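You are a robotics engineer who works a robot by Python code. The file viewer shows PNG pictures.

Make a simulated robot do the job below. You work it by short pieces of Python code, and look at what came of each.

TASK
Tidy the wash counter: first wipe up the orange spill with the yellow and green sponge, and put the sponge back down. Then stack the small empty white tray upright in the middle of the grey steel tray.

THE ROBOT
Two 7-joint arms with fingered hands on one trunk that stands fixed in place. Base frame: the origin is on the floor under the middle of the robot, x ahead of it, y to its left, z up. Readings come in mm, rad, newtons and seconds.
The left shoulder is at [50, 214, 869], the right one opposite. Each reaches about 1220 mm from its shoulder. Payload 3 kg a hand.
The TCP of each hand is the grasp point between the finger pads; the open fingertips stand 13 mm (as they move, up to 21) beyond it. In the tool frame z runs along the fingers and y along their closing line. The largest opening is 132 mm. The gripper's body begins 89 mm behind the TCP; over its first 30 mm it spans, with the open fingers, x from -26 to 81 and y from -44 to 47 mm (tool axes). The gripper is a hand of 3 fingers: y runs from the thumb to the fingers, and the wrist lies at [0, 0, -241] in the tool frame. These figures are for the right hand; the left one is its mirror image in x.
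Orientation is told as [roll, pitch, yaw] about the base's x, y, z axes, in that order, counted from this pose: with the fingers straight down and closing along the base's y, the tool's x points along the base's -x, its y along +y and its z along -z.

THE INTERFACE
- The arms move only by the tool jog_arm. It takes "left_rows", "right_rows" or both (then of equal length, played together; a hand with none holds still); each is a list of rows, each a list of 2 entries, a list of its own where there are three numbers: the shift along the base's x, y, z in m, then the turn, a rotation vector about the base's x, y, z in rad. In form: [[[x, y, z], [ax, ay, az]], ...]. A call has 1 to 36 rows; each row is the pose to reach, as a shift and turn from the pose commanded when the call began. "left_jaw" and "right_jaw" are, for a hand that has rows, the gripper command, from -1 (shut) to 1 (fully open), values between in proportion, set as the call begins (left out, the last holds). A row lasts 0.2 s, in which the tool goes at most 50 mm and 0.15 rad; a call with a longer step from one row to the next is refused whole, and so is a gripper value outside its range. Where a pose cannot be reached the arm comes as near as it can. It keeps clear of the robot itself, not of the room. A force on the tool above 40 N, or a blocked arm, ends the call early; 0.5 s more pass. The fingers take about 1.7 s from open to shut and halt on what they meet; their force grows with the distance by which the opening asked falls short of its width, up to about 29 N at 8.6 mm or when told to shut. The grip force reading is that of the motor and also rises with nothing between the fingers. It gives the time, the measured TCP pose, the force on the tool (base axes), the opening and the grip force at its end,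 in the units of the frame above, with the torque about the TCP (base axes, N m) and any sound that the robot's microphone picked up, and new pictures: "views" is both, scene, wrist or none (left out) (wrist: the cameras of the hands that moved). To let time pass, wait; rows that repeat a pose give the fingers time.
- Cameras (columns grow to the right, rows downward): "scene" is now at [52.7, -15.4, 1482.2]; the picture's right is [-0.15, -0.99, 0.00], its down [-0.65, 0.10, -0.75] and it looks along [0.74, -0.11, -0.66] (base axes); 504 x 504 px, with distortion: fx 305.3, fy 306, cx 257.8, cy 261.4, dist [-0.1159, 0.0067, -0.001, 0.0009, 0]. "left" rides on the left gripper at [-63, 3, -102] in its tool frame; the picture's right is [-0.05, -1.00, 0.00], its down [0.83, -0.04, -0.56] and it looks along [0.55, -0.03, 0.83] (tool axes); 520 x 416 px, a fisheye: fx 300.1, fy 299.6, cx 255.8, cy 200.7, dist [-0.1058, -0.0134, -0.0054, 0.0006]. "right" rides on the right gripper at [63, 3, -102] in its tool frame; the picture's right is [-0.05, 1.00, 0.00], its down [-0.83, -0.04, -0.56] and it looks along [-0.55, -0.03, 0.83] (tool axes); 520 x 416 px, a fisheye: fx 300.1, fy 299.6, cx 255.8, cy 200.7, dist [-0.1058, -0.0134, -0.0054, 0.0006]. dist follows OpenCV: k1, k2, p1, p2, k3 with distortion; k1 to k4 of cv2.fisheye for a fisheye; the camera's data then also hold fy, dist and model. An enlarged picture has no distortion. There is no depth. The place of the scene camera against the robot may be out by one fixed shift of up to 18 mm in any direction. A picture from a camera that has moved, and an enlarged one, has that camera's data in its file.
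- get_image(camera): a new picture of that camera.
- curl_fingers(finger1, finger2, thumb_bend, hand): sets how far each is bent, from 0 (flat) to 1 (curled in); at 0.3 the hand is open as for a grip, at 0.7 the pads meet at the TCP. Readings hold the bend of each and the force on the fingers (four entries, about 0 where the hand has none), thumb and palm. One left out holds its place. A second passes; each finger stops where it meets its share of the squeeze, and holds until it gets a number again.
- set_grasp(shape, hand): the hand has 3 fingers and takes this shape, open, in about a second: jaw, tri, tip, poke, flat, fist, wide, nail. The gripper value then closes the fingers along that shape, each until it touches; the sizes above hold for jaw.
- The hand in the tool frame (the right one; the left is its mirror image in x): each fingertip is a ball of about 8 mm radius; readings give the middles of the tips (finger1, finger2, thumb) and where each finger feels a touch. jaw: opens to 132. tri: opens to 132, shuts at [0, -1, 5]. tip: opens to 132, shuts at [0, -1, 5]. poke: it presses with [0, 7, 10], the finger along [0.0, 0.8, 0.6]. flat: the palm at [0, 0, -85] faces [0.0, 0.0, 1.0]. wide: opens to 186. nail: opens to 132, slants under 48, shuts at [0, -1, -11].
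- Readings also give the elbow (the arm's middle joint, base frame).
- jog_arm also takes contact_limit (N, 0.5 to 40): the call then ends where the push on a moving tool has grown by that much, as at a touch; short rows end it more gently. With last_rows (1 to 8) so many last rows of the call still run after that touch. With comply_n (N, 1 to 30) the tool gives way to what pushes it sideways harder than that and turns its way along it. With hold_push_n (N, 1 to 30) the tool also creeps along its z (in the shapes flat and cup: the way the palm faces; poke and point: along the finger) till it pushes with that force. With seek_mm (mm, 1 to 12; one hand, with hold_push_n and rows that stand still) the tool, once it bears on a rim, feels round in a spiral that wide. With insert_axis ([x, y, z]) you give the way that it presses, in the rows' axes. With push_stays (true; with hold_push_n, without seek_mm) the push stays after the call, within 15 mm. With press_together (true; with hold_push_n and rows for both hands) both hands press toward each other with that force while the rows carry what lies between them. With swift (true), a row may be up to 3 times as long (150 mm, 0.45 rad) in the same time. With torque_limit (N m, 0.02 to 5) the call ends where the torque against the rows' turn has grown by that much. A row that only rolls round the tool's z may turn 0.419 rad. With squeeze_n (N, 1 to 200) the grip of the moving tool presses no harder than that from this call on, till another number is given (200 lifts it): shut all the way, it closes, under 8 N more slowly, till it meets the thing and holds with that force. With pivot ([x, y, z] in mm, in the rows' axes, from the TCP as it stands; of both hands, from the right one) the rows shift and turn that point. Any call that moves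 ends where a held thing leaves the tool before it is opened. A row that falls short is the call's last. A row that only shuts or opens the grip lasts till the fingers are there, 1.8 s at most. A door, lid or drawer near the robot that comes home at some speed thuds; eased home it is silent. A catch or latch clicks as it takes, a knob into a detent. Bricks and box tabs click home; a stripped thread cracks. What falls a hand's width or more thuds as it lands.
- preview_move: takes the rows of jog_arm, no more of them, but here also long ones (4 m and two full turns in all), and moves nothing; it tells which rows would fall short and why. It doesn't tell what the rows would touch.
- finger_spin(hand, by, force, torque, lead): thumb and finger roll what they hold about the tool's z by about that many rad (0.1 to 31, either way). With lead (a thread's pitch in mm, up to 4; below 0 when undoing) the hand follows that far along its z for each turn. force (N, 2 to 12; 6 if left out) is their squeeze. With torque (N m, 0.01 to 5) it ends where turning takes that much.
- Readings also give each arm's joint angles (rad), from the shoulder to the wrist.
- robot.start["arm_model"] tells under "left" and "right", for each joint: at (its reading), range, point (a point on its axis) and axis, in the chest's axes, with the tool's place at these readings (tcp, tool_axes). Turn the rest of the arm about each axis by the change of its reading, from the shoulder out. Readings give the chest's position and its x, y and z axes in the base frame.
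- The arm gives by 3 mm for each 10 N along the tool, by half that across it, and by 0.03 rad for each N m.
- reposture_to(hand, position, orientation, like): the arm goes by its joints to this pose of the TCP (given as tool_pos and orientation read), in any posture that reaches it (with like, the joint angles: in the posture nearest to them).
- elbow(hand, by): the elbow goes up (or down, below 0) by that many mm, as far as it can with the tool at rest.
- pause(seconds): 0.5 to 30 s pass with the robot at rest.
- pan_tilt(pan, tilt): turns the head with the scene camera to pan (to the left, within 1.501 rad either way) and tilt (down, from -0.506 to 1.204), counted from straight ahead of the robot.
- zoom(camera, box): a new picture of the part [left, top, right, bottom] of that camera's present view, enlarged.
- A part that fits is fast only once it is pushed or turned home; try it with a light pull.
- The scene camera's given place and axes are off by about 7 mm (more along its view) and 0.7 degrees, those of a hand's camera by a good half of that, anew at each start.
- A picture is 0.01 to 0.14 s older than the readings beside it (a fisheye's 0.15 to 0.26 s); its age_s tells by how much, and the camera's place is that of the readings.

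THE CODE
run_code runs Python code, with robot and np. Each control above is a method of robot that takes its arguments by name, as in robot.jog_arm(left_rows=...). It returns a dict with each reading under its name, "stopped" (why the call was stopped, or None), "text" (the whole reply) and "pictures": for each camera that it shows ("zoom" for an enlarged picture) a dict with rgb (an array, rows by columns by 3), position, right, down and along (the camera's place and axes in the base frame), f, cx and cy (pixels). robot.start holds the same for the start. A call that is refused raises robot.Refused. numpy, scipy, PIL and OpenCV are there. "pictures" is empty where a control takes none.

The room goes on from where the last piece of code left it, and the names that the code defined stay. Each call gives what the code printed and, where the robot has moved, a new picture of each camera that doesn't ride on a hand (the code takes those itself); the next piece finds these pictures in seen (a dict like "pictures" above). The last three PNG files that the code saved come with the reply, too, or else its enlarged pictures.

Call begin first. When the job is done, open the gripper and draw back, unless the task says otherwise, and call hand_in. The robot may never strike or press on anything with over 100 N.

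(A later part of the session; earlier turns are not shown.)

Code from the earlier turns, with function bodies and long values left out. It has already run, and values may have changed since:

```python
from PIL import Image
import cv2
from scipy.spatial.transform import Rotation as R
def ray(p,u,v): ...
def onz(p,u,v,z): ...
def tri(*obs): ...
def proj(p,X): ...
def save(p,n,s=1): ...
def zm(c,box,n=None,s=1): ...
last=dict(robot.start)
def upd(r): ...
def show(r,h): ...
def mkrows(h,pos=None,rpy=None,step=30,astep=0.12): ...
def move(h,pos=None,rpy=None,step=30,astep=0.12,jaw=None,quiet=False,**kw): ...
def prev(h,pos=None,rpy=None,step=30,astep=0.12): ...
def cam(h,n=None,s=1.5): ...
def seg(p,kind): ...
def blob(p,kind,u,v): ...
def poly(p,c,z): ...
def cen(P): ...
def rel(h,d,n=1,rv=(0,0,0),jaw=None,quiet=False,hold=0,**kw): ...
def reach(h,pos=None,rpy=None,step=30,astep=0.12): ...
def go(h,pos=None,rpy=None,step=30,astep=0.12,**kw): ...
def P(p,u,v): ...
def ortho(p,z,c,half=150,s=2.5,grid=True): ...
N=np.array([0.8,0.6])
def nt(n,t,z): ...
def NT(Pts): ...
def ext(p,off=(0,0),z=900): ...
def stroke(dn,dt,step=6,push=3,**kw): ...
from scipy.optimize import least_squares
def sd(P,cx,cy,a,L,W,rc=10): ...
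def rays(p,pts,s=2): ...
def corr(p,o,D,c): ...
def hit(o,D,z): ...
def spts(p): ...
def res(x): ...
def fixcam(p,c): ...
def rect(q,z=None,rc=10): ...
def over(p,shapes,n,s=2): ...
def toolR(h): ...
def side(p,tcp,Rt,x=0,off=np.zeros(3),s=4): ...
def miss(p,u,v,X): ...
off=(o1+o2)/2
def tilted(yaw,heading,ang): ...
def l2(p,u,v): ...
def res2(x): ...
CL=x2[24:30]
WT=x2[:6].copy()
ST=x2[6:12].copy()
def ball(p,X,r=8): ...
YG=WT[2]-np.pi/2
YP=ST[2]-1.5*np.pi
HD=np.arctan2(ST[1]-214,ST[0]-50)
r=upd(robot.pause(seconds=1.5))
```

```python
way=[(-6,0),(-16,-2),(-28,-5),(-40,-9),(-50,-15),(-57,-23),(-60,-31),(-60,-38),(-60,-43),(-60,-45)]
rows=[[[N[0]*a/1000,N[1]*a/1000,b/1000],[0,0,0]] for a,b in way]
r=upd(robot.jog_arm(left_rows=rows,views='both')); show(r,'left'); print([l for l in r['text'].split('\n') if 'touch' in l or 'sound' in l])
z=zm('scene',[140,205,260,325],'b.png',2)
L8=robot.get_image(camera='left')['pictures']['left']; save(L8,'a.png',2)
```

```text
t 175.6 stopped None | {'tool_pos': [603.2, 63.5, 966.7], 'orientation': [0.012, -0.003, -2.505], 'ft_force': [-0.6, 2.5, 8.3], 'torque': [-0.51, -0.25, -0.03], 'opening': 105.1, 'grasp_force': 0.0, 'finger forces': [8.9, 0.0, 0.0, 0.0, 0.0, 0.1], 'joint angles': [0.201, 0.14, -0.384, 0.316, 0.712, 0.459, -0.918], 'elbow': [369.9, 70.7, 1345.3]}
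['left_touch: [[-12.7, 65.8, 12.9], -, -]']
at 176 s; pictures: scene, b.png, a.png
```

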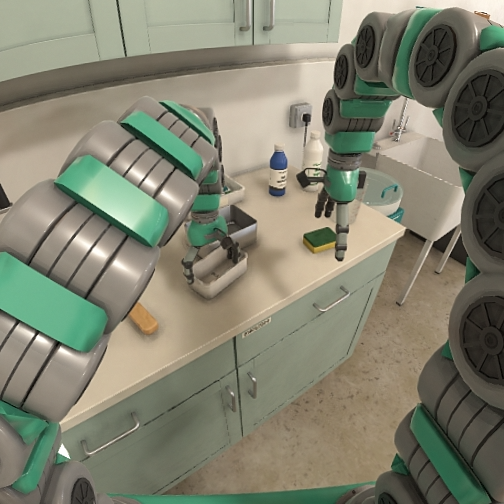

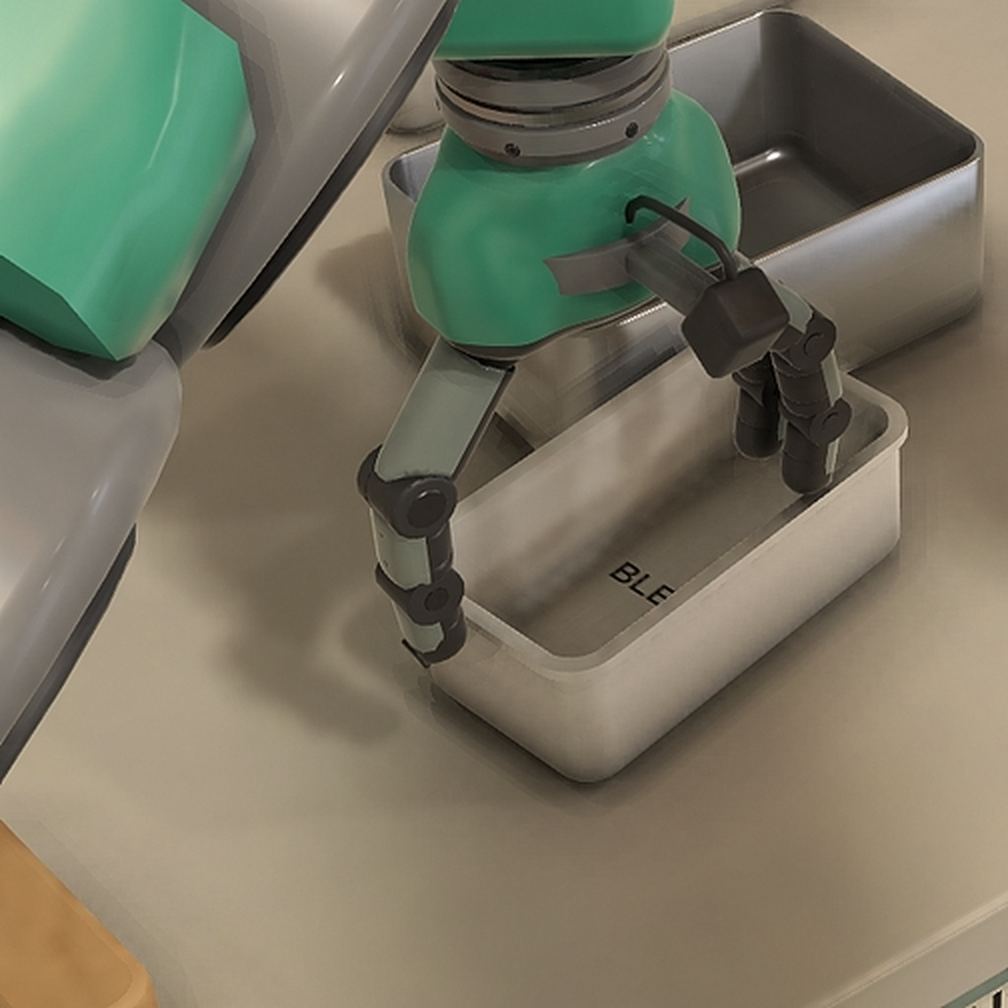

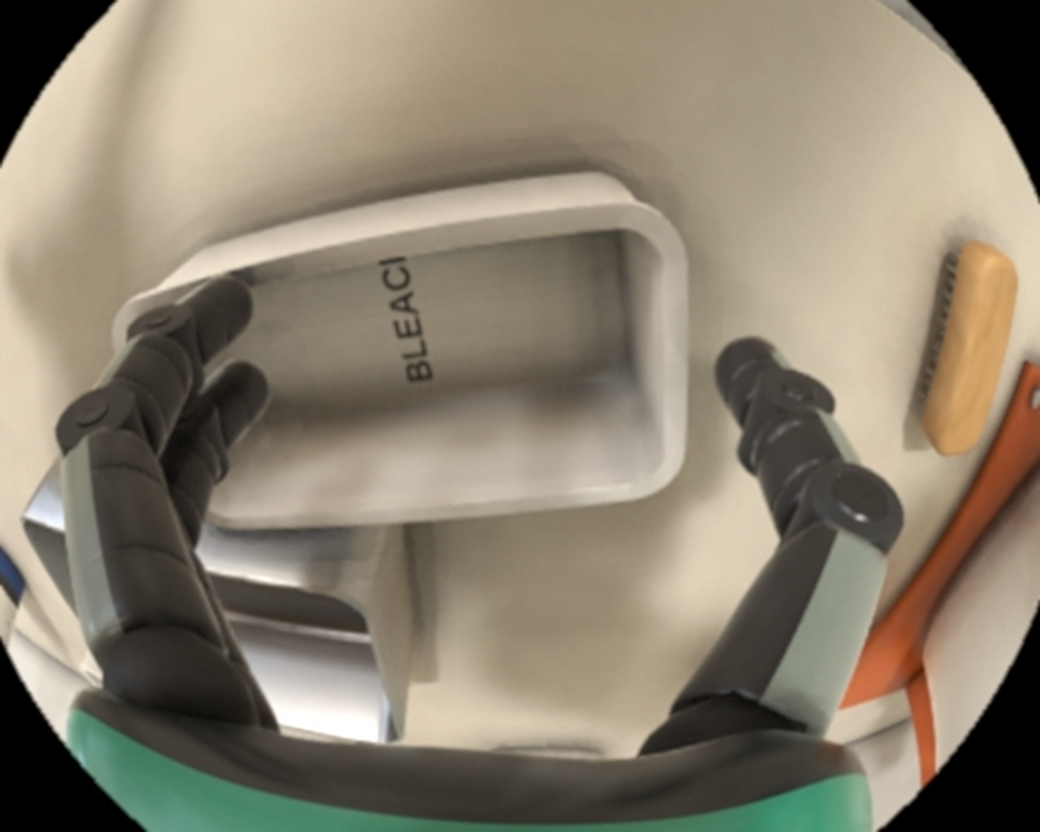

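```python
print(r['text'].split('right_tool_pos')[0][-300:], [l for l in r['text'].split('\n') if not l.startswith(('left_','right_'))])
r=rel('left',[0,0,10],3)
r=rel('left',[0,0,60],5)
L9=cam('left','a.png',2)
over(fixcam(L9,CL),[rect(ST)],'a.png')
z=zm('scene',[160,195,280,315],'b.png',2)
```

```text
ft_bend: [0.37, 0.38, 0.38]
left_finger forces: [8.9, 0.0, 0.0, 0.0, 0.0, 0.1]
left_fingertips: [[-12.6, 62.7, 4.3], [12.0, 61.0, 4.6], [-0.2, -63.1, 4.1]]
left_touch: [[-12.7, 65.8, 12.9], -, -]
left_joint angles: [0.201, 0.14, -0.384, 0.316, 0.712, 0.459, -0.918]
left_elbow: [369.9, 70.7, 1345.3]
 ['t: 175.6', "left joints allow a turn about the tool's z of: [2.269, -3.84]", 'chest position: [1.6, -0.4, 953.7]', 'chest axes: [[1.0, 0.0001, 0.0001], [-0.0001, 1.0, 0.0], [-0.0001, 0.0, 1.0]]', 'head pan, tilt: [-0.051, 0.723]']
t 176.7 stopped None | {'tool_pos': [602.4, 64.0, 972.1], 'orientation': [0.002, -0.002, -2.502], 'ft_force': [-0.2, 0.4, 0.7], 'torque': [0.0, 0.02, -0.01], 'opening': 106.4, 'grasp_force': 0.1, 'finger forces': [0.0, 0.0, 0.0, 0.0, 0.1, 0.0], 'joint angles': [0.208, 0.14, -0.384, 0.309, 0.702, 0.468, -0.906], 'elbow': [367.9, 68.9, 1348.8]}
t 178.1 stopped None | {'tool_pos': [602.9, 64.9, 1033.3], 'orientation': [0.002, -0.002, -2.502], 'ft_force': [-0.3, 0.1, 0.2], 'torque': [0.02, -0.02, 0.0], 'opening': 106.4, 'grasp_force': 0.1, 'finger forces': [0.1, 0.0, 0.1, 0.0, 0.1, 0.0], 'joint angles': [0.248, 0.133, -0.36, 0.267, 0.656, 0.522, -0.857], 'elbow': [356.7, 81.7, 1381.3]}
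at 179 s; pictures: scene, a.png, b.png
```

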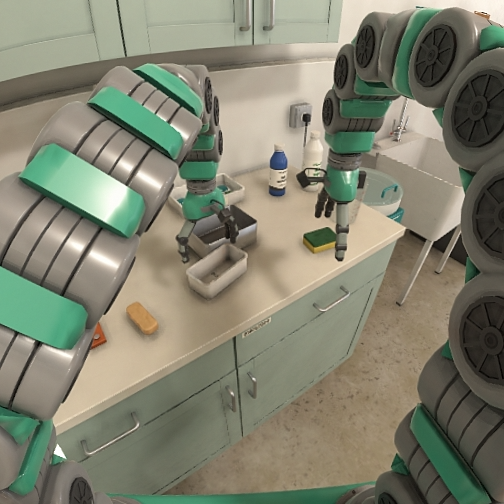

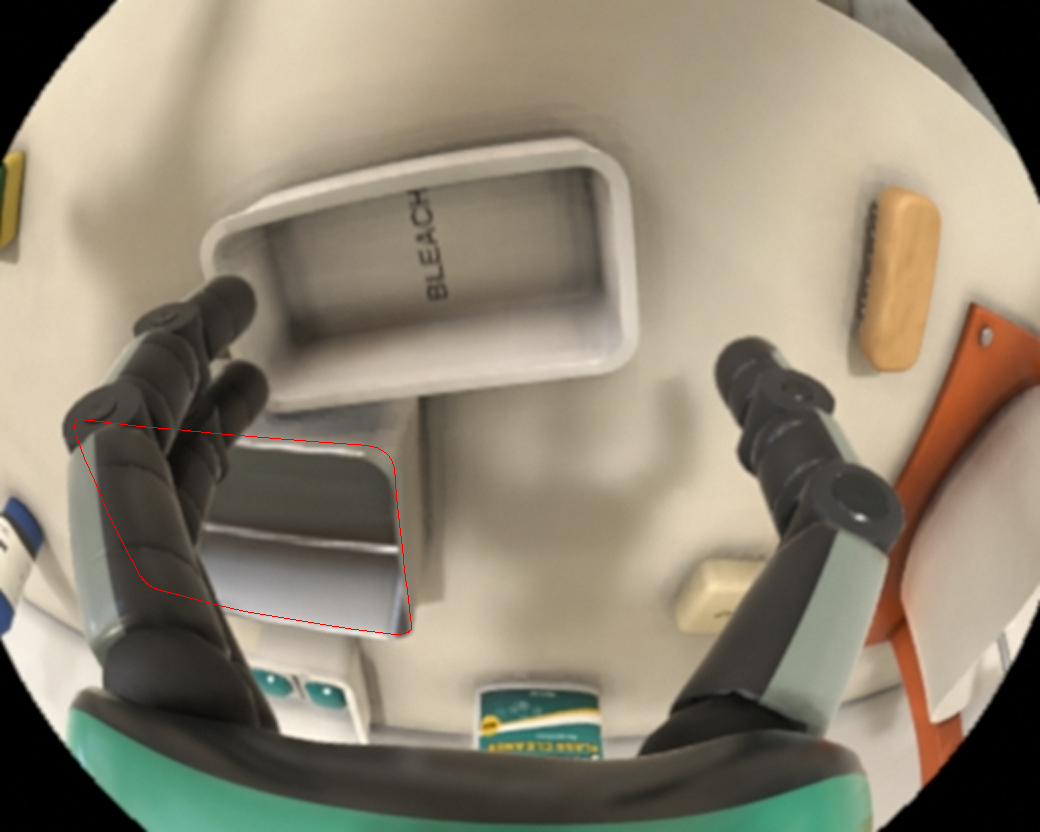

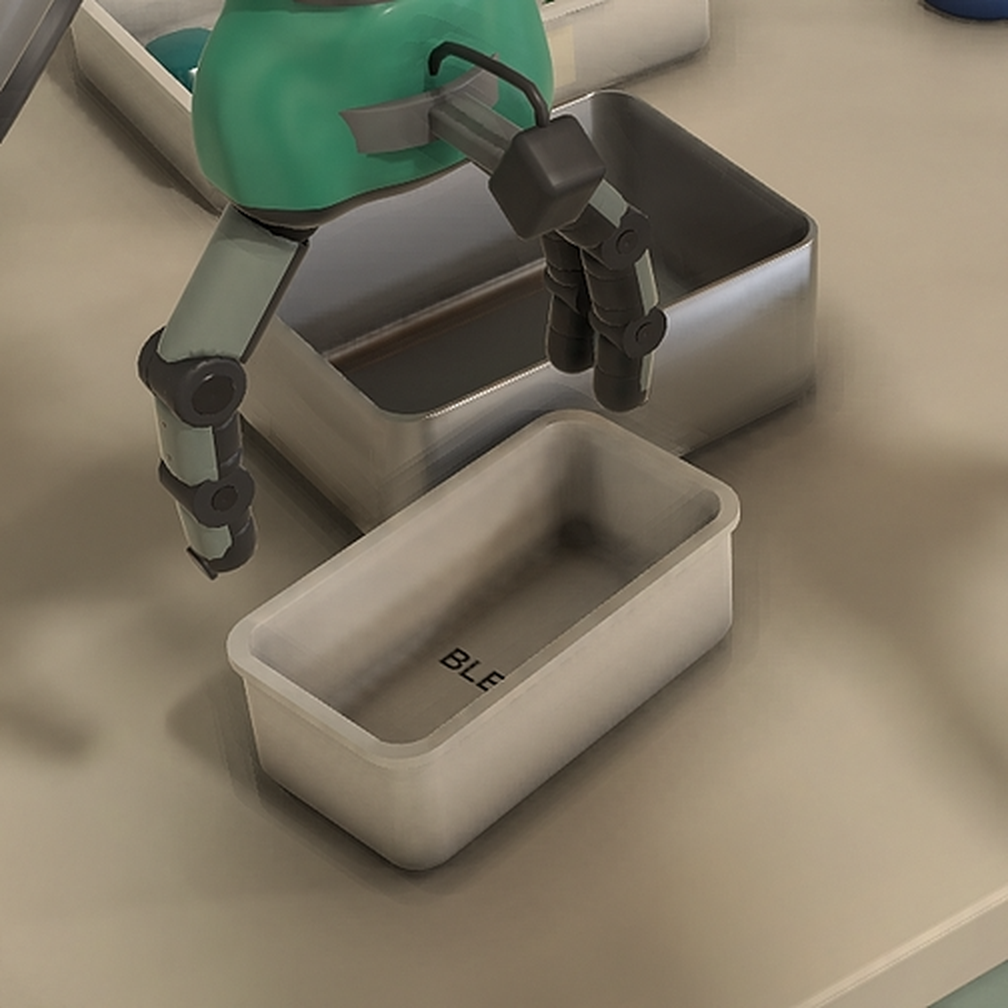

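```python
def fit(obs,q0,free=(0,1,2),cc=None):
    def rr(v):
        q=q0.copy(); q[list(free)]=v
        return np.concatenate([sd(hit(*corr(p,o,D,c),q[5]),*q[:5]) for (p,o,D),c in obs])
    f=least_squares(rr,q0[list(free)],loss='soft_l1'); q=q0.copy(); q[list(free)]=f.x
    print('fit',q[:2],'deg',round(np.degrees(q[2]),1),q[3:],'rms',np.std(f.fun).round(2)); return q
o9=rays(L9,[(270,199),(350,177),(450,160),(550,149),(632,200),(637,270),(638,330),(580,377),(480,390),(380,402),(290,411),(202,255)])
q0=WT.copy(); q0[:3]=[620,45,np.radians(136)]
W2=fit([(o9,CL)],q0); fit([(o9,CL)],q0,(0,1,2,5))
r=go('left',[540,200,1150],[0,0,np.radians(-156)],jaw=-0.93)
r=upd(robot.pause(seconds=1))
def sideshot(n):
    print(last['left_shape'],last['left_opening'],last['left_fingertips'],last['left_bend'])
    tcp=np.array(last['left_tool_pos']);Rt=toolR('left')
    u,v=proj(robot.get_image(camera='scene')['pictures']['scene'],tcp+[0,0,50])[0]
    p=zm('scene',[int(u-55),int(v-55),int(u+55),int(v+55)])
    A=side(p,tcp,Rt,0,off);B=side(p,tcp,Rt,-12,off); A[:,440:]=B[:,440:]
    Image.fromarray(A).save(n)
sideshot('a.png')
r=upd(robot.curl_fingers(hand='left',thumb_bend=0.55,finger1=0.8,finger2=0.8)); r=upd(robot.pause(seconds=1)); sideshot('b.png')
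r=upd(robot.curl_fingers(hand='left',thumb_bend=0.8,finger1=0.55,finger2=0.55)); r=upd(robot.pause(seconds=1)); sideshot('c.png')
```

```text
fit [634.98  51.76] deg 137.6 [156.63  84.8  949.2 ] rms 0.81
fit [633.79  50.2 ] deg 137.0 [156.63  84.8  953.82] rms 0.92
t 180.4 stopped None | {'tool_pos': [540.0, 198.7, 1150.6], 'orientation': [0.001, 0.001, -2.723], 'ft_force': [-0.2, -0.5, 0.0], 'torque': [0.02, -0.04, 0.02], 'opening': 10.5, 'grasp_force': 11.6, 'finger forces': [0.1, 0.0, 0.1, 0.1, 0.0, 0.1], 'joint angles': [0.38, 0.066, -0.246, 0.281, 0.496, 0.59, -1.323], 'elbow': [293.2, 158.9, 1452.2]}
jaw 3.2 [[-12.4, 9.0, 5.3], [11.5, 9.6, 5.8], [-0.4, -10.8, 4.4]] [0.69, 0.69, 0.69]
fingers 11.0 [[-11.6, -7.6, -7.9], [12.0, -8.6, -7.9], [0.3, -28.3, 2.9]] [0.8, 0.8, 0.43]
fingers 16.4 [[-12.2, 33.3, 6.2], [11.5, 33.2, 4.9], [-0.6, 11.3, -14.8]] [0.55, 0.55, 0.83]
at 186 s; pictures: scene, a.png, b.png, c.png
```

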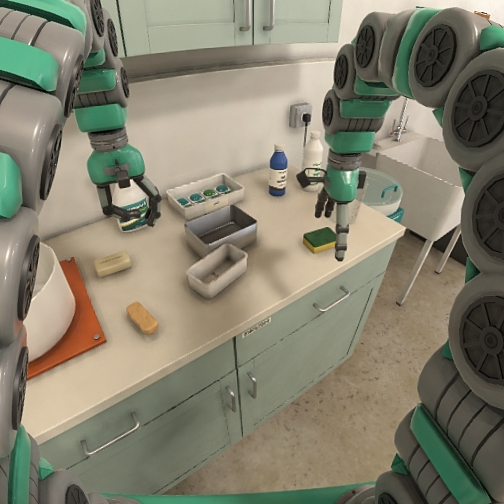

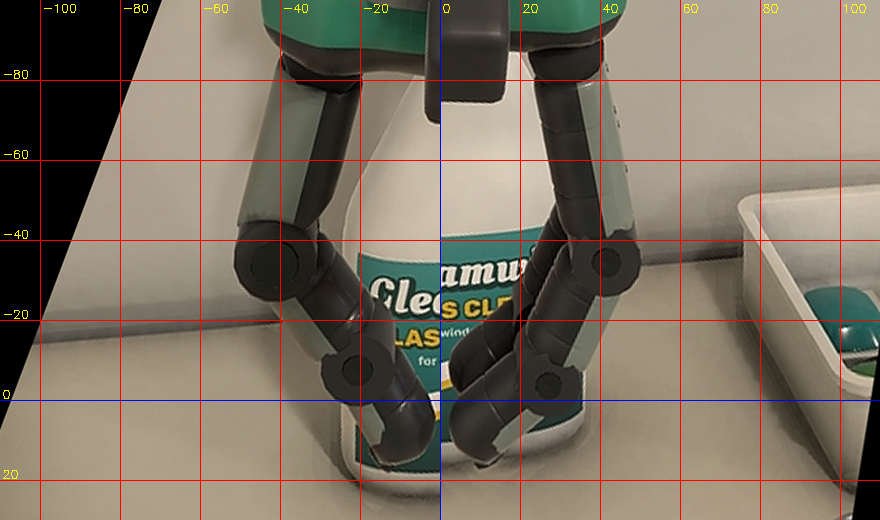

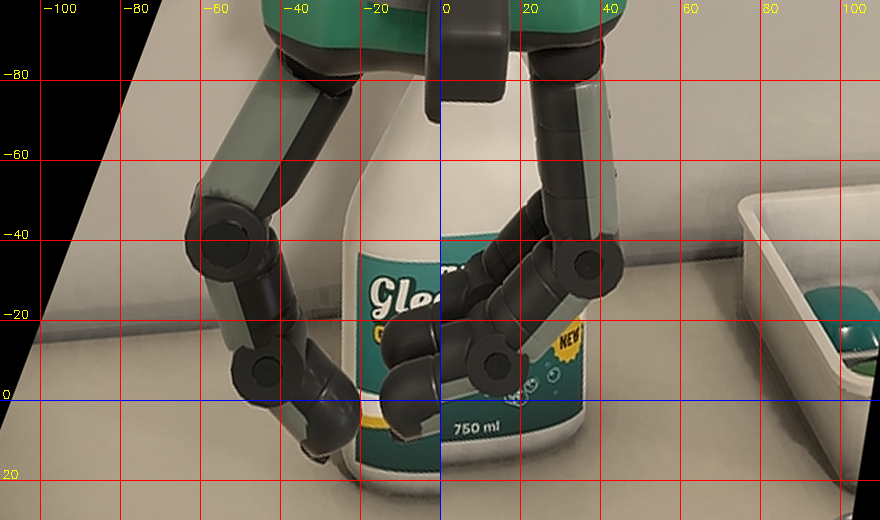

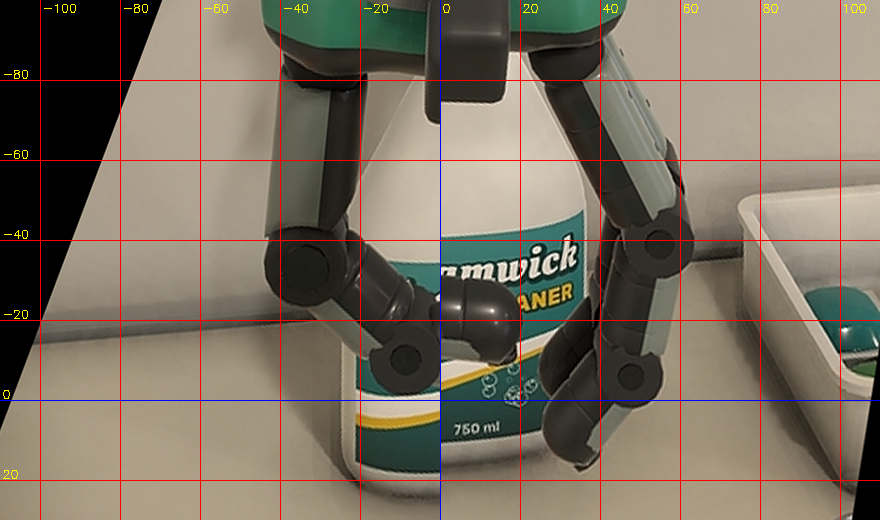

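```python
r=upd(robot.set_grasp(shape='jaw',hand='left'))
W2[:3]=[634.5,51,np.radians(137.3)]; W2[5]=951
M=np.array([np.cos(W2[2]-np.pi/2),np.sin(W2[2]-np.pi/2)])
G=W2[:2]-37.5*M; YG=W2[2]-np.pi
r=go('left',[590,60,1060],[0,0,YG],jaw=-0.55)
r=go('left',[*G,990],[0,0,YG],step=12)
La=cam('left'); print(last['left_fingertips'])
def tips(q,h='left'):
    Rt=toolR(h);tcp=np.array(last[h+'_tool_pos']); return [ball(q,tcp+Rt@t) for t in last[h+'_fingertips']]
q=fixcam(La,CL); over(q,[rect(W2),rect(ST)]+tips(q),'a.png')
```

```text
t 190.9 stopped None | {'tool_pos': [590.8, 60.0, 1057.6], 'orientation': [0.001, 0.003, -0.742], 'ft_force': [-0.5, -0.5, -0.1], 'torque': [0.0, 0.0, 0.01], 'opening': 29.5, 'grasp_force': 0.1, 'finger forces': [0.1, 0.1, 0.1, 0.0, 0.0, 0.1], 'joint angles': [0.424, 0.098, -0.447, 0.234, 0.848, 0.567, 0.888], 'elbow': [342.6, 76.4, 1377.2]}
t 192.8 stopped None | {'tool_pos': [608.0, 23.2, 991.6], 'orientation': [-0.002, -0.006, -0.744], 'ft_force': [-1.1, -0.1, -0.8], 'torque': [-0.01, 0.0, -0.02], 'opening': 29.5, 'grasp_force': 0.1, 'finger forces': [0.0, 0.0, 0.1, 0.0, 0.1, 0.0], 'joint angles': [0.367, 0.129, -0.485, 0.241, 0.873, 0.518, 0.948], 'elbow': [362.6, 55.2, 1335.3]}
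[[-12.1, 23.5, 5.3], [11.6, 22.9, 4.5], [-0.1, -23.8, 4.0]]
at 193 s; pictures: scene, a.png
```

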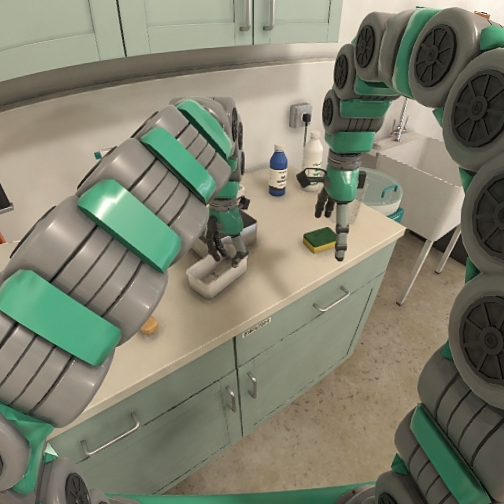

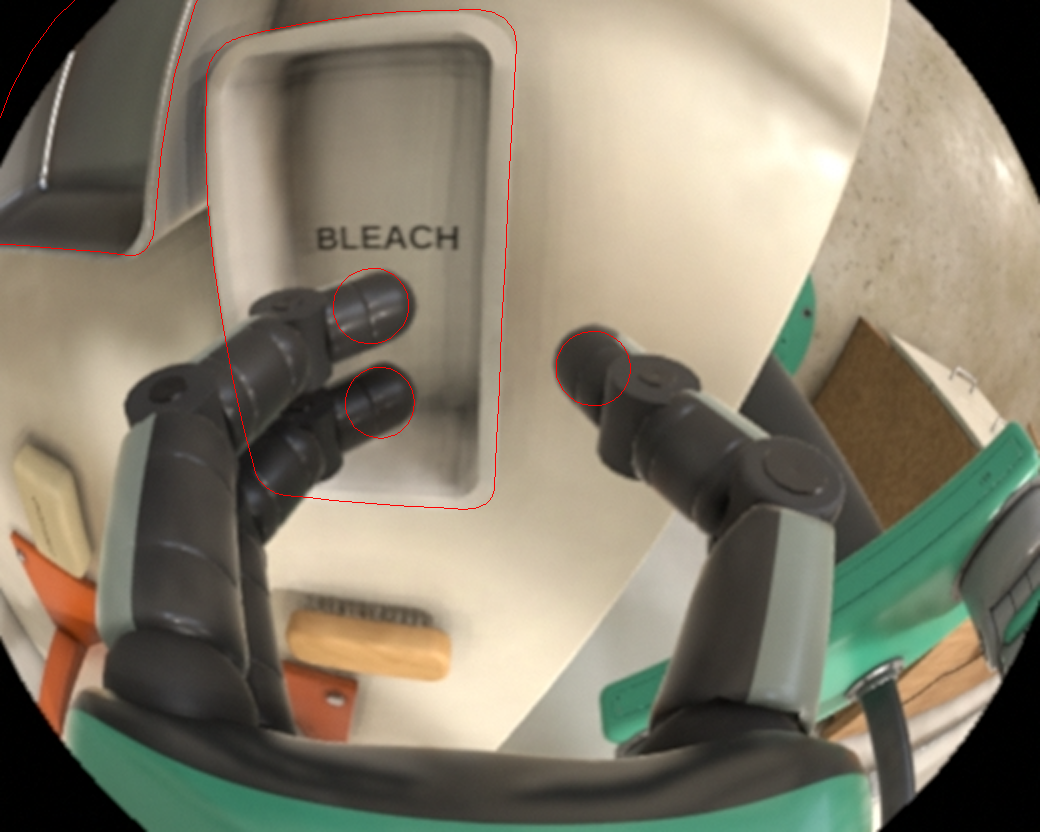

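```python
def touch(r): print([l for l in r['text'].split('\n') if 'touch' in l or not l.startswith(('left_','right_','chest','head','t:','left joints'))])
r=go('left',[*G,965],[0,0,YG],step=8)
r=go('left',[*G,943],[0,0,YG],step=4,contact_limit=3)
r=rel('left',[0,0,0],1,jaw=-1,squeeze_n=20,hold=4)
r=upd(robot.pause(seconds=1.5)); show(r,'left'); touch(r); print(r['left_fingertips'],r['left_mean force'])
Lb=cam('left'); q=fixcam(Lb,CL); over(q,[rect(W2),rect(ST)]+tips(q),'a.png')
r=rel('left',[0,0,12],4)
r=upd(robot.pause(seconds=2)); show(r,'left'); touch(r); print(r['left_fingertips'],r['left_mean force'])
W3=W2.copy(); W3[5]+=12
Lb2=cam('left'); q=fixcam(Lb2,CL); over(q,[rect(W3),rect(ST)]+tips(q),'b.png')
z=zm('scene',[175,215,265,305],'c.png',1.5)
```

```text
t 194.5 stopped None | {'tool_pos': [609.1, 24.0, 965.5], 'orientation': [-0.002, 0.006, -0.746], 'ft_force': [-0.7, -0.5, 0.1], 'torque': [-0.02, -0.03, 0.0], 'opening': 29.5, 'grasp_force': 0.1, 'finger forces': [0.1, 0.0, 0.0, 0.1, 0.1, 0.0], 'joint angles': [0.351, 0.138, -0.497, 0.25, 0.874, 0.501, 0.944], 'elbow': [372.4, 50.2, 1321.7]}
t 196.3 stopped None | {'tool_pos': [608.1, 22.3, 942.0], 'orientation': [0.004, 0.0, -0.747], 'ft_force': [-0.7, -0.1, 0.4], 'torque': [0.04, -0.02, -0.01], 'opening': 29.5, 'grasp_force': 0.0, 'finger forces': [0.0, 0.0, 0.0, 0.1, 0.0, 0.0], 'joint angles': [0.311, 0.143, -0.501, 0.272, 0.88, 0.475, 0.92], 'elbow': [374.2, 43.6, 1312.0]}
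t 198.3 stopped None | {'tool_pos': [609.5, 24.0, 941.0], 'orientation': [0.008, 0.0, -0.748], 'ft_force': [0.9, -0.9, -0.3], 'torque': [0.02, 0.01, -0.02], 'opening': 0.3, 'grasp_force': 20.1, 'finger forces': [9.6, 9.6, 0.0, 0.0, 19.1, 0.0], 'joint angles': [0.311, 0.143, -0.501, 0.272, 0.88, 0.476, 0.92], 'elbow': [372.0, 44.8, 1313.1]}
t 199.8 stopped None | {'tool_pos': [609.4, 24.0, 941.0], 'orientation': [0.008, 0.0, -0.748], 'ft_force': [0.1, 0.3, -0.3], 'torque': [0.05, 0.0, 0.0], 'opening': 0.3, 'grasp_force': 19.7, 'finger forces': [9.5, 9.5, 0.0, 0.0, 19.1, 0.0], 'joint angles': [0.311, 0.143, -0.501, 0.272, 0.88, 0.476, 0.92], 'elbow': [372.0, 44.8, 1313.1]}
['left_touch: [[-11.4, 1.5, 4.7], [11.2, 0.9, 4.8], [-0.1, -3.1, 4.2]]']
[[-12.0, 5.8, 5.5], [11.6, 5.8, 4.9], [0.2, -8.5, 4.8]] [-0.13, -0.2, -0.03]
t 201.5 stopped None | {'tool_pos': [608.5, 21.6, 952.9], 'orientation': [0.004, 0.0, -0.747], 'ft_force': [-0.9, 0.1, -0.5], 'torque': [0.02, 0.03, 0.02], 'opening': 0.3, 'grasp_force': 19.8, 'finger forces': [9.6, 9.6, 0.0, 0.0, 19.2, 0.0], 'joint angles': [0.318, 0.14, -0.494, 0.265, 0.869, 0.485, 0.93], 'elbow': [371.9, 45.3, 1320.4]}
t 203.5 stopped None | {'tool_pos': [608.6, 21.6, 952.9], 'orientation': [0.004, 0.0, -0.747], 'ft_force': [0.0, 0.4, -1.0], 'torque': [-0.01, -0.01, 0.0], 'opening': 0.3, 'grasp_force': 19.7, 'finger forces': [9.5, 9.6, 0.1, 0.0, 19.2, 0.0], 'joint angles': [0.318, 0.14, -0.494, 0.265, 0.869, 0.485, 0.93], 'elbow': [371.9, 45.3, 1320.4]}
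['left_touch: [[-11.6, 1.2, 5.4], [12.0, 1.4, 4.5], [0.3, -2.7, 4.4]]']
[[-12.0, 5.8, 5.5], [11.6, 5.8, 4.9], [0.2, -8.5, 4.8]] [-0.12, -0.06, -0.55]
at 204 s; pictures: scene, a.png, b.png, c.png
```

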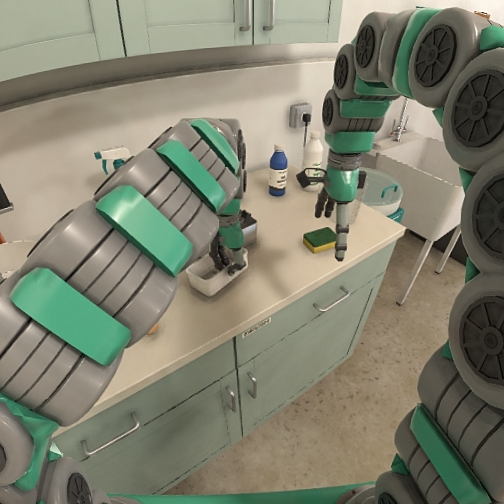

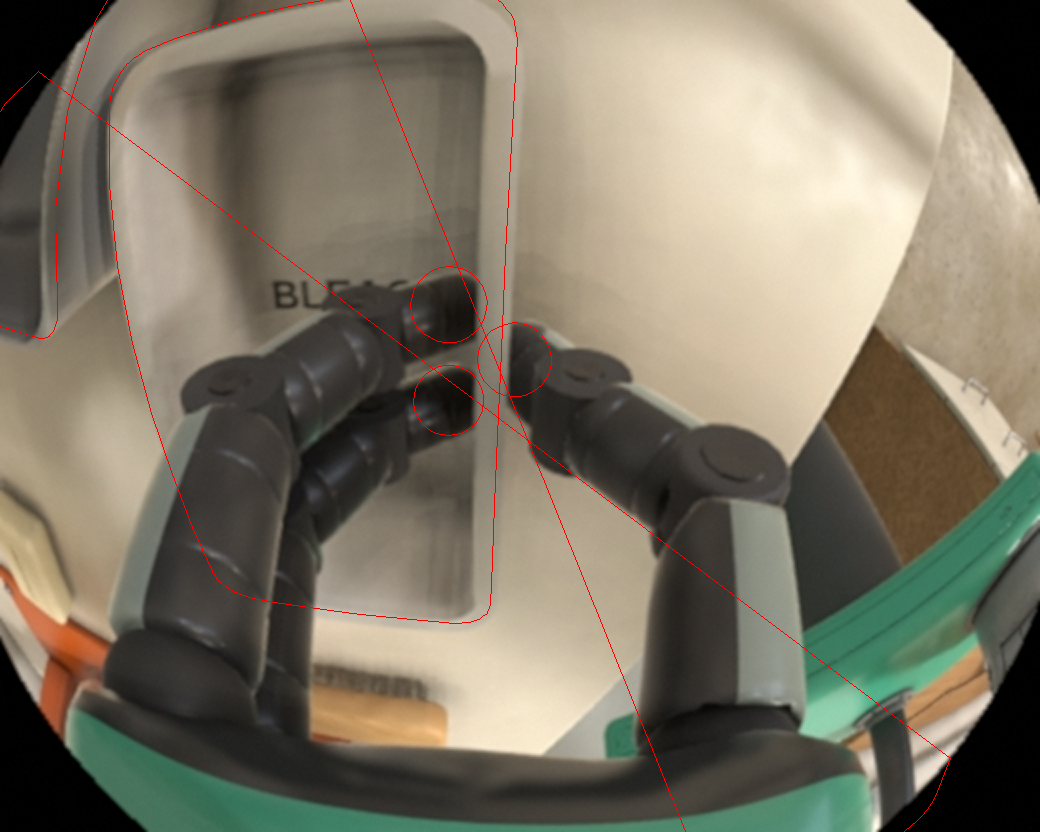

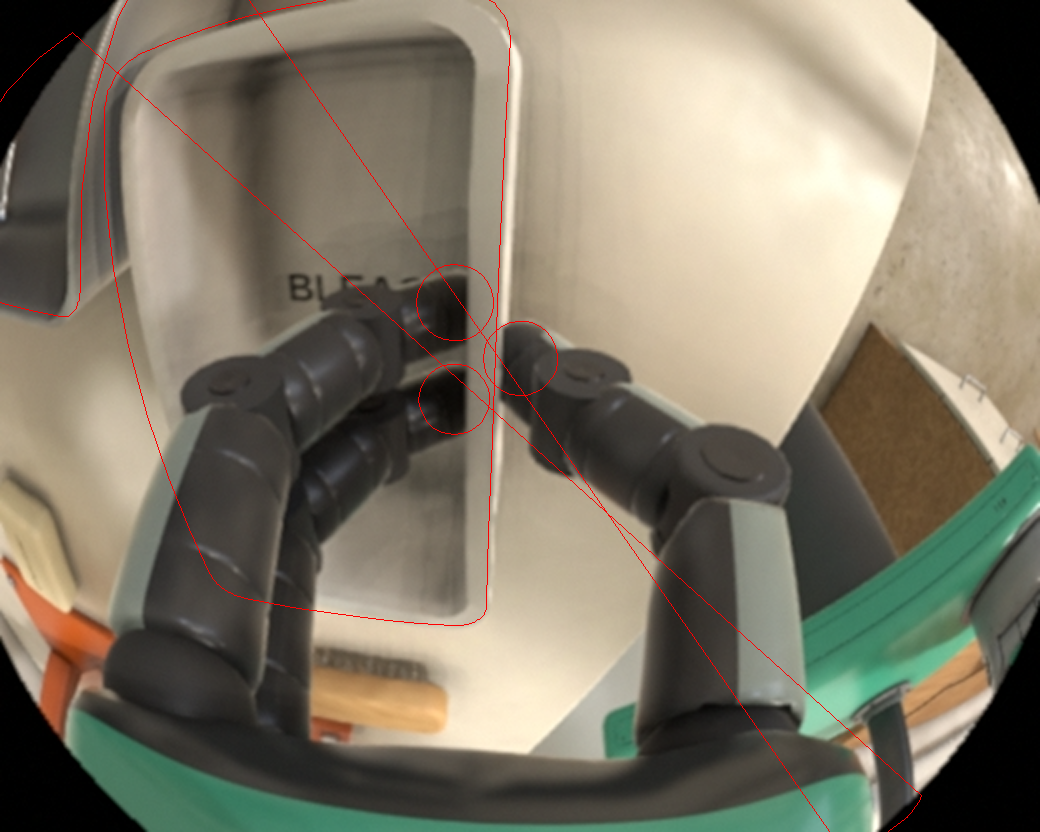

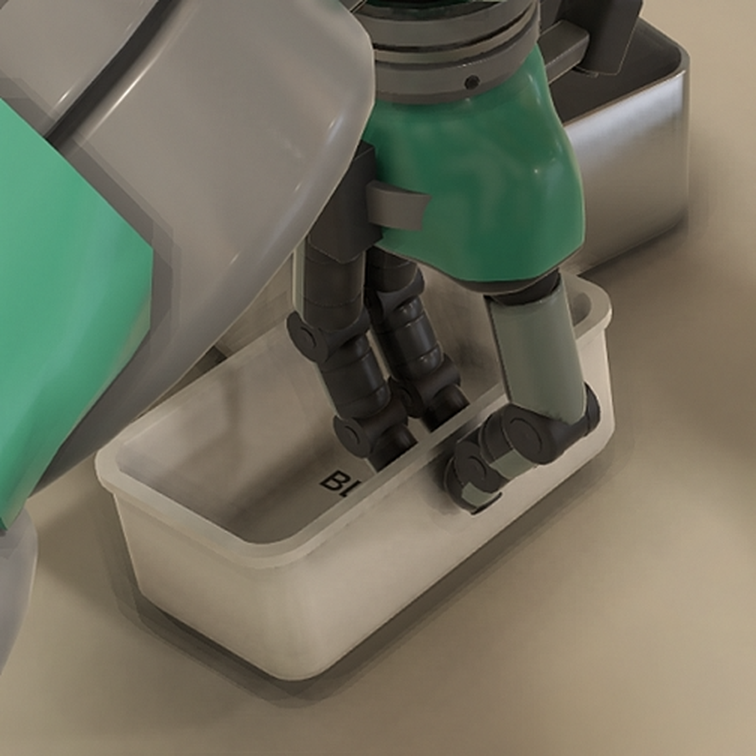

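```python
def over(p,shapes,n,s=2):
    im=cv2.resize(p['rgb'],None,fx=s,fy=s,interpolation=cv2.INTER_CUBIC)
    for X in shapes:
        d=X-p['position']; ok=(d@p['along'])/np.linalg.norm(d,axis=1)>0.35
        uv=np.round((proj(p,X)+.5)*s-.5).astype(np.int32)
        for i in range(len(X)-1):
            if ok[i] and ok[i+1]: cv2.line(im,tuple(map(int,uv[i])),tuple(map(int,uv[i+1])),(255,0,0),1)
    Image.fromarray(im).save(n)
r=rel('left',[0,0,12],4)
r=upd(robot.pause(seconds=1))
Lb3=cam('left','a.png',2)
r=upd(robot.pause(seconds=5)); show(r,'left'); touch(r); print(r['left_fingertips'],r['left_mean force'])
Lb4=cam('left','b.png',2)
z=zm('scene',[175,210,265,300],'c.png',1.5)
```

```text
t 205.1 stopped None | {'tool_pos': [609.9, 22.9, 967.4], 'orientation': [0.004, 0.0, -0.747], 'ft_force': [0.0, 1.1, -0.5], 'torque': [0.02, 0.06, 0.0], 'opening': 0.3, 'grasp_force': 20.4, 'finger forces': [9.6, 9.6, 0.0, 0.1, 19.2, 0.0], 'joint angles': [0.328, 0.14, -0.485, 0.255, 0.855, 0.497, 0.944], 'elbow': [367.9, 52.2, 1326.4]}
t 211.6 stopped None | {'tool_pos': [609.7, 22.8, 967.2], 'orientation': [0.004, 0.0, -0.747], 'ft_force': [-0.4, 1.0, -0.8], 'torque': [0.0, -0.01, 0.0], 'opening': 0.3, 'grasp_force': 19.7, 'finger forces': [9.6, 9.7, 0.1, 0.0, 19.2, 0.0], 'joint angles': [0.328, 0.14, -0.487, 0.255, 0.855, 0.497, 0.944], 'elbow': [367.9, 52.2, 1326.4]}
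['left_touch: [[-12.6, 0.5, 4.9], [13.1, 2.1, 5.5], [0.4, -2.3, 3.8]]']
[[-12.0, 5.8, 5.5], [11.6, 5.8, 4.9], [0.2, -8.5, 4.8]] [0.01, -0.01, -0.54]
at 212 s; pictures: scene, a.png, b.png, c.png
```

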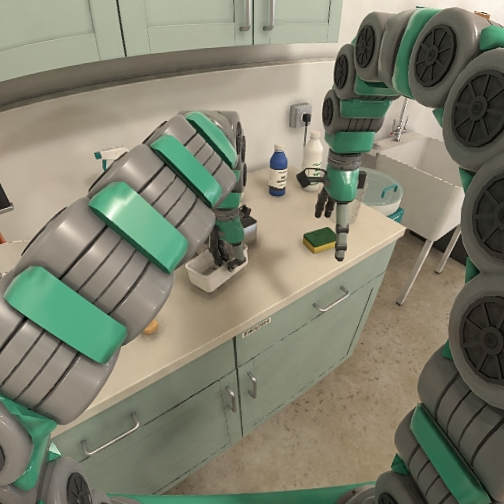

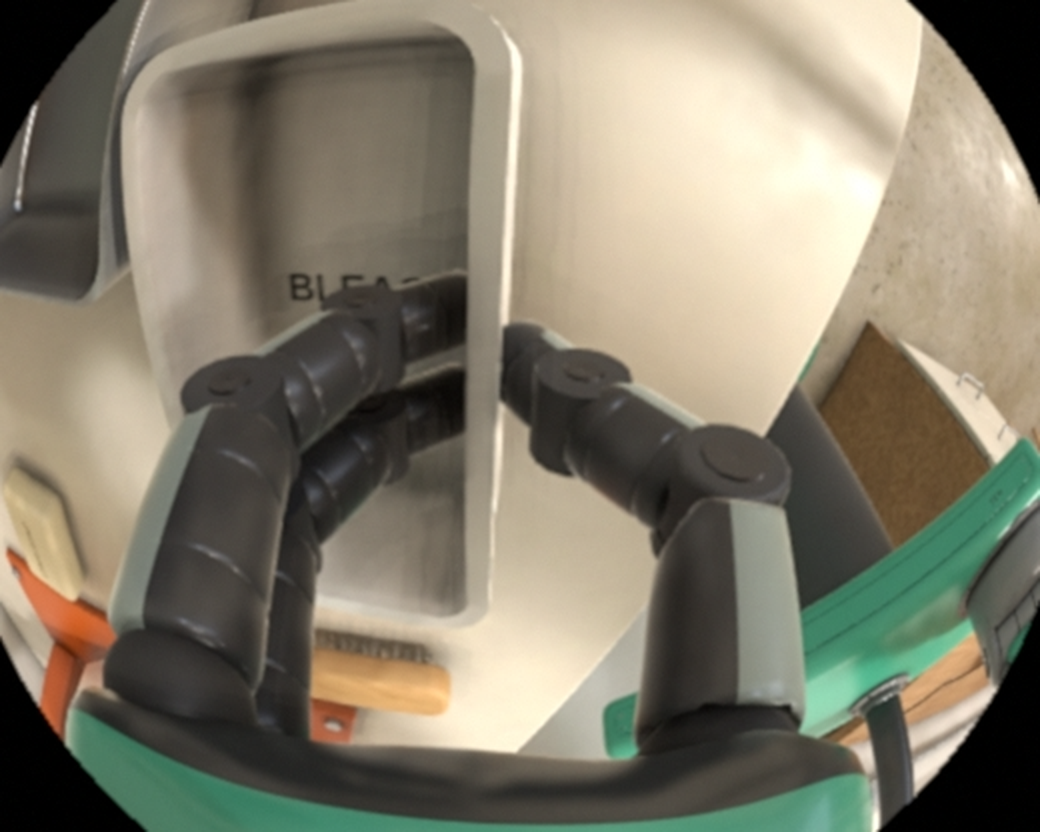

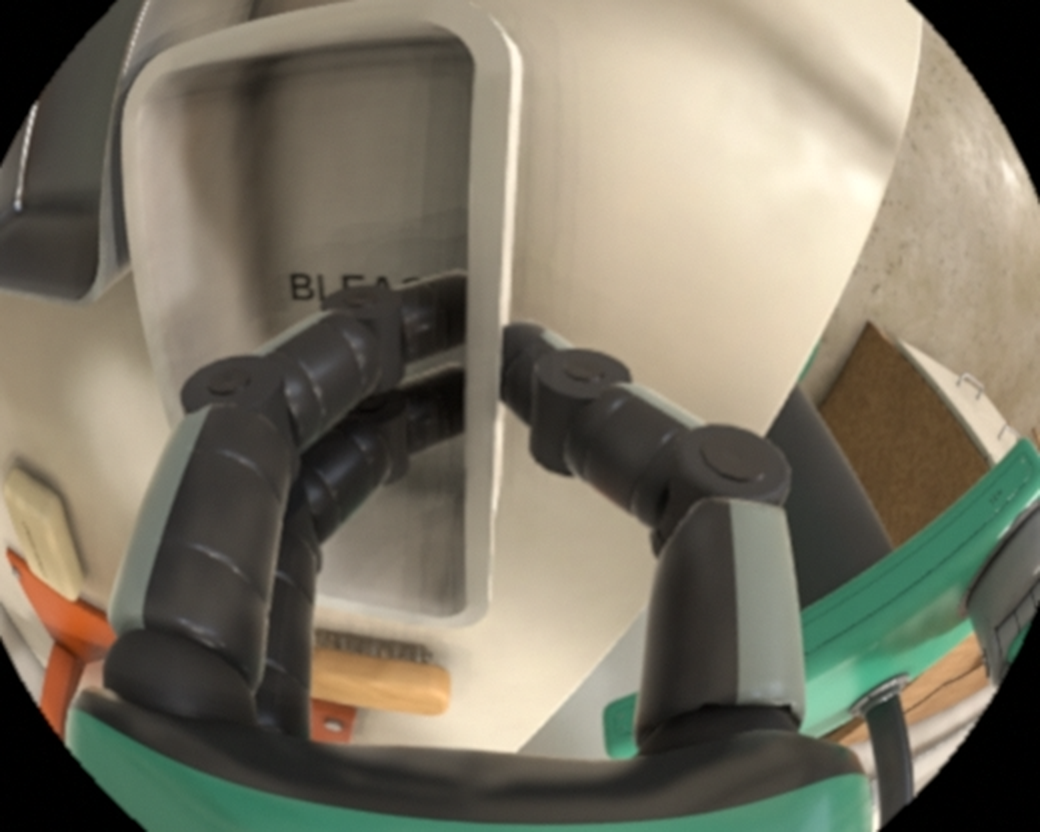

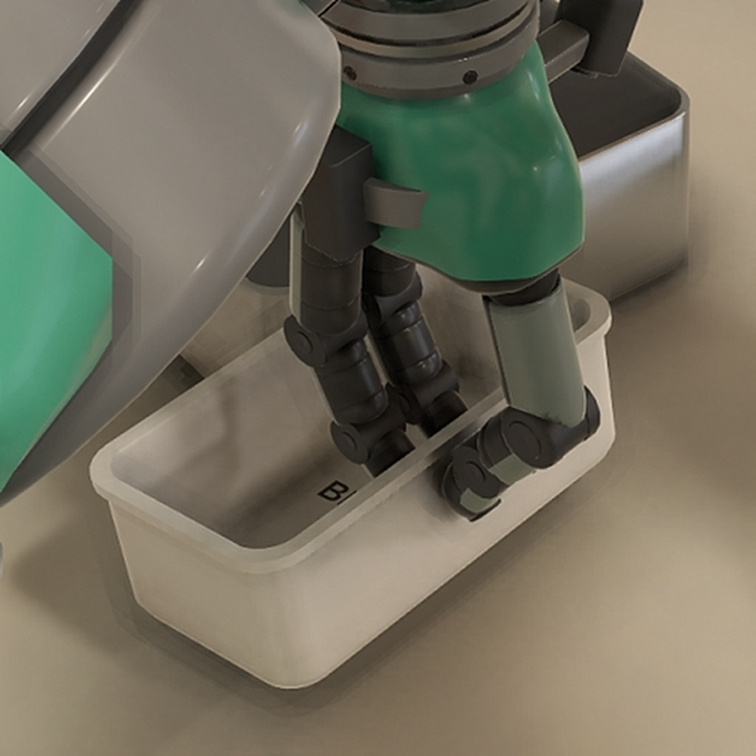

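```python
ob=rays(Lb4,[(122,130),(128,230),(143,330),(165,415),(190,38),(260,18),(340,2),(511,80),(505,200),(499,330),(494,450),(489,580),(330,614),(400,623),(450,626)])
o,D=corr(*ob,CL); Rt=toolR('left'); tcp=np.array(last['left_tool_pos'])
ot=Rt.T@(o-tcp); Dt=D@Rt
def rr(v):
    Q=R.from_rotvec(v[3:]).as_matrix(); o2=Q.T@(ot-v[:3]); D2=Dt@Q
    return np.r_[sd(hit(o2,D2,0),0,0,0,157,85),(v[2]+5)/3,v[4]/0.03]
f=least_squares(rr,[0,38,-6,-0.1,0,0]); HT=f.x; print(HT[:3],np.degrees(HT[3:]),np.std(f.fun))
def held():
    Rt=toolR('left'); tcp=np.array(last['left_tool_pos']); Q=R.from_rotvec(HT[3:]).as_matrix()
    return (rect([0,0,0,157,85,0])@Q.T+HT[:3])@Rt.T+tcp
HN=ST[2]-np.pi/2; NS=np.array([np.cos(HN),np.sin(HN)]); TS=np.array([-NS[1],NS[0]]); YP=ST[2]-np.pi
def dest(off,z,dt=0): return [*(ST[:2]+(off-37.5)*NS+dt*TS),z]
r=go('left',[*G,1026],tilted(YP,HN,0.09),step=8)
r=go('left',dest(8,1026),tilted(YP,HN,0.09),step=10)
Lc=cam('left'); q=fixcam(Lc,CL); over(q,[held(),rect(ST)],'a.png')
z=zm('scene',[180,170,280,270],'c.png',1.5)
```

```text
[-0.22 37.55 -4.2 ] [ 3.27  2.13 -0.66] 0.6805517733200387
t 214.1 stopped None | {'tool_pos': [610.0, 22.1, 1025.7], 'orientation': [0.085, -0.002, -0.937], 'ft_force': [0.1, 0.1, -0.9], 'torque': [0.0, 0.01, 0.03], 'opening': 0.3, 'grasp_force': 20.2, 'finger forces': [9.6, 9.6, 0.0, 0.1, 19.3, 0.1], 'joint angles': [0.335, 0.112, -0.473, 0.237, 0.812, 0.522, 0.791], 'elbow': [343.7, 44.1, 1354.6]}
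t 217.9 stopped None | {'tool_pos': [766.1, 31.1, 1025.8], 'orientation': [0.09, -0.004, -0.937], 'ft_force': [0.7, -0.6, -1.6], 'torque': [-0.03, -0.01, -0.01], 'opening': 0.3, 'grasp_force': 20.6, 'finger forces': [9.6, 9.5, 0.0, 0.1, 19.2, 0.0], 'joint angles': [0.159, 0.38, -0.262, -0.037, 0.154, 0.677, 1.037], 'elbow': [515.6, 115.8, 1264.8]}
at 218 s; pictures: scene, a.png, c.png
```

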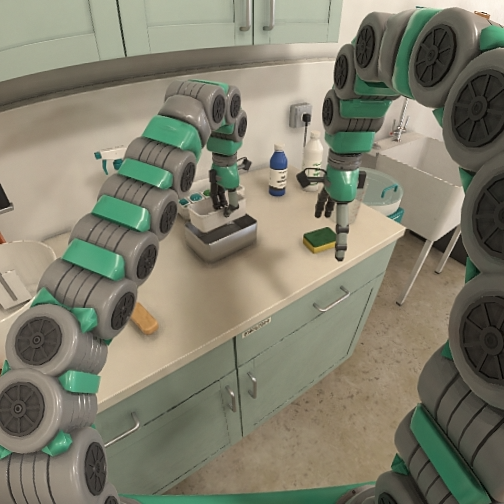

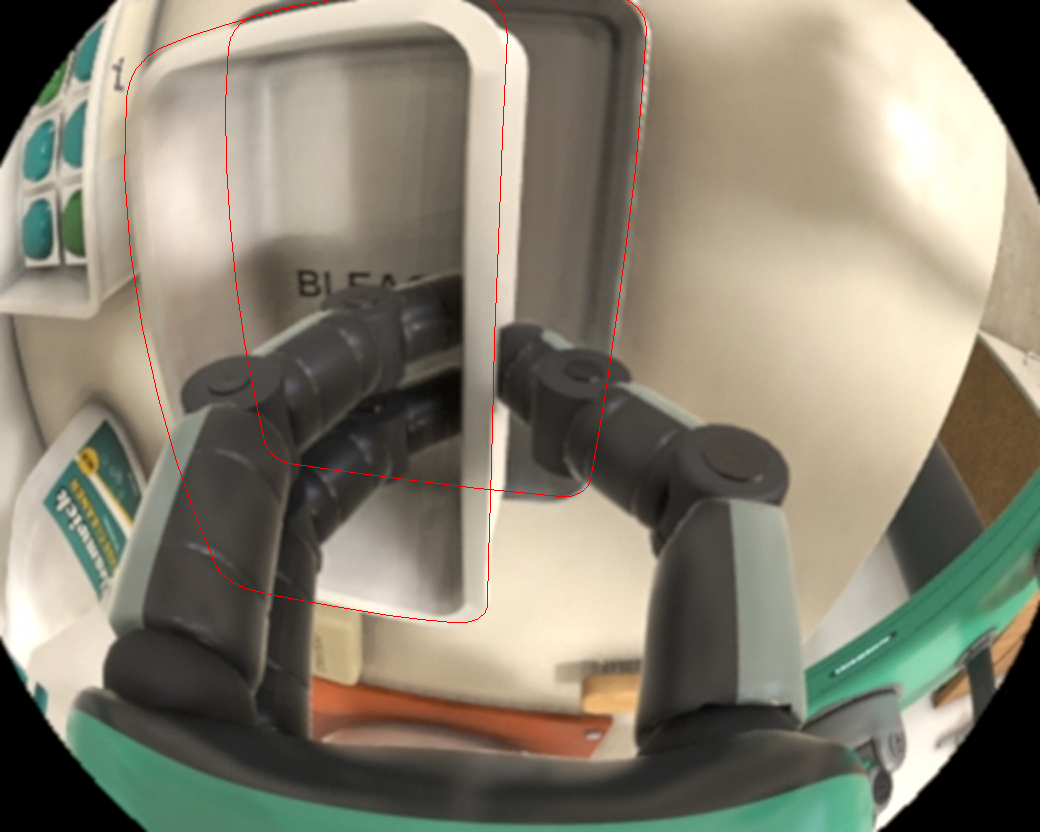

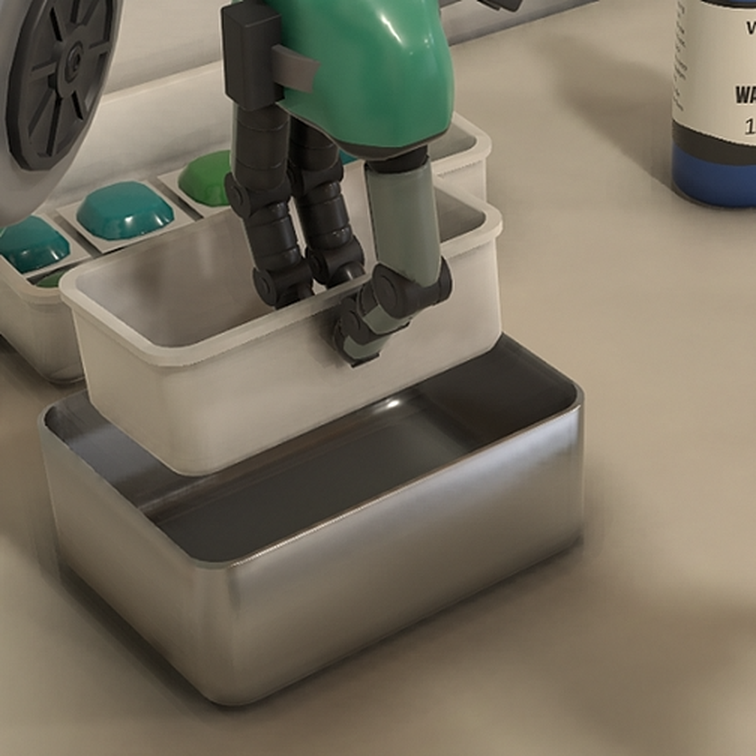

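```python
r=go('left',dest(10,982),tilted(YP,HN,0.04),step=4,contact_limit=2.5)
touch(r)
Lc=cam('left'); q=fixcam(Lc,CL); over(q,[held(),rect(ST)],'a.png')
z=zm('scene',[178,183,268,273],'c.png',1.5)
print((np.array(last['left_tool_pos'][:2])-ST[:2])@NS+37.5,(np.array(last['left_tool_pos'][:2])-ST[:2])@TS)
```

```text
t 221.0 stopped None | {'tool_pos': [765.8, 32.4, 982.4], 'orientation': [0.048, 0.004, -0.936], 'ft_force': [-0.1, -0.7, -0.8], 'torque': [-0.01, 0.02, -0.01], 'opening': 0.3, 'grasp_force': 20.0, 'finger forces': [9.7, 9.7, 0.0, 0.0, 19.2, 0.0], 'joint angles': [0.033, 0.358, -0.187, 0.047, 0.14, 0.609, 0.97], 'elbow': [520.3, 107.2, 1269.6]}
['left_touch: [[-12.1, 1.2, 4.1], [11.9, 1.0, 4.3], [-0.3, -2.2, 3.7]]']
9.082527697523126 2.0035162208820267
at 222 s; pictures: scene, a.png, c.png
```

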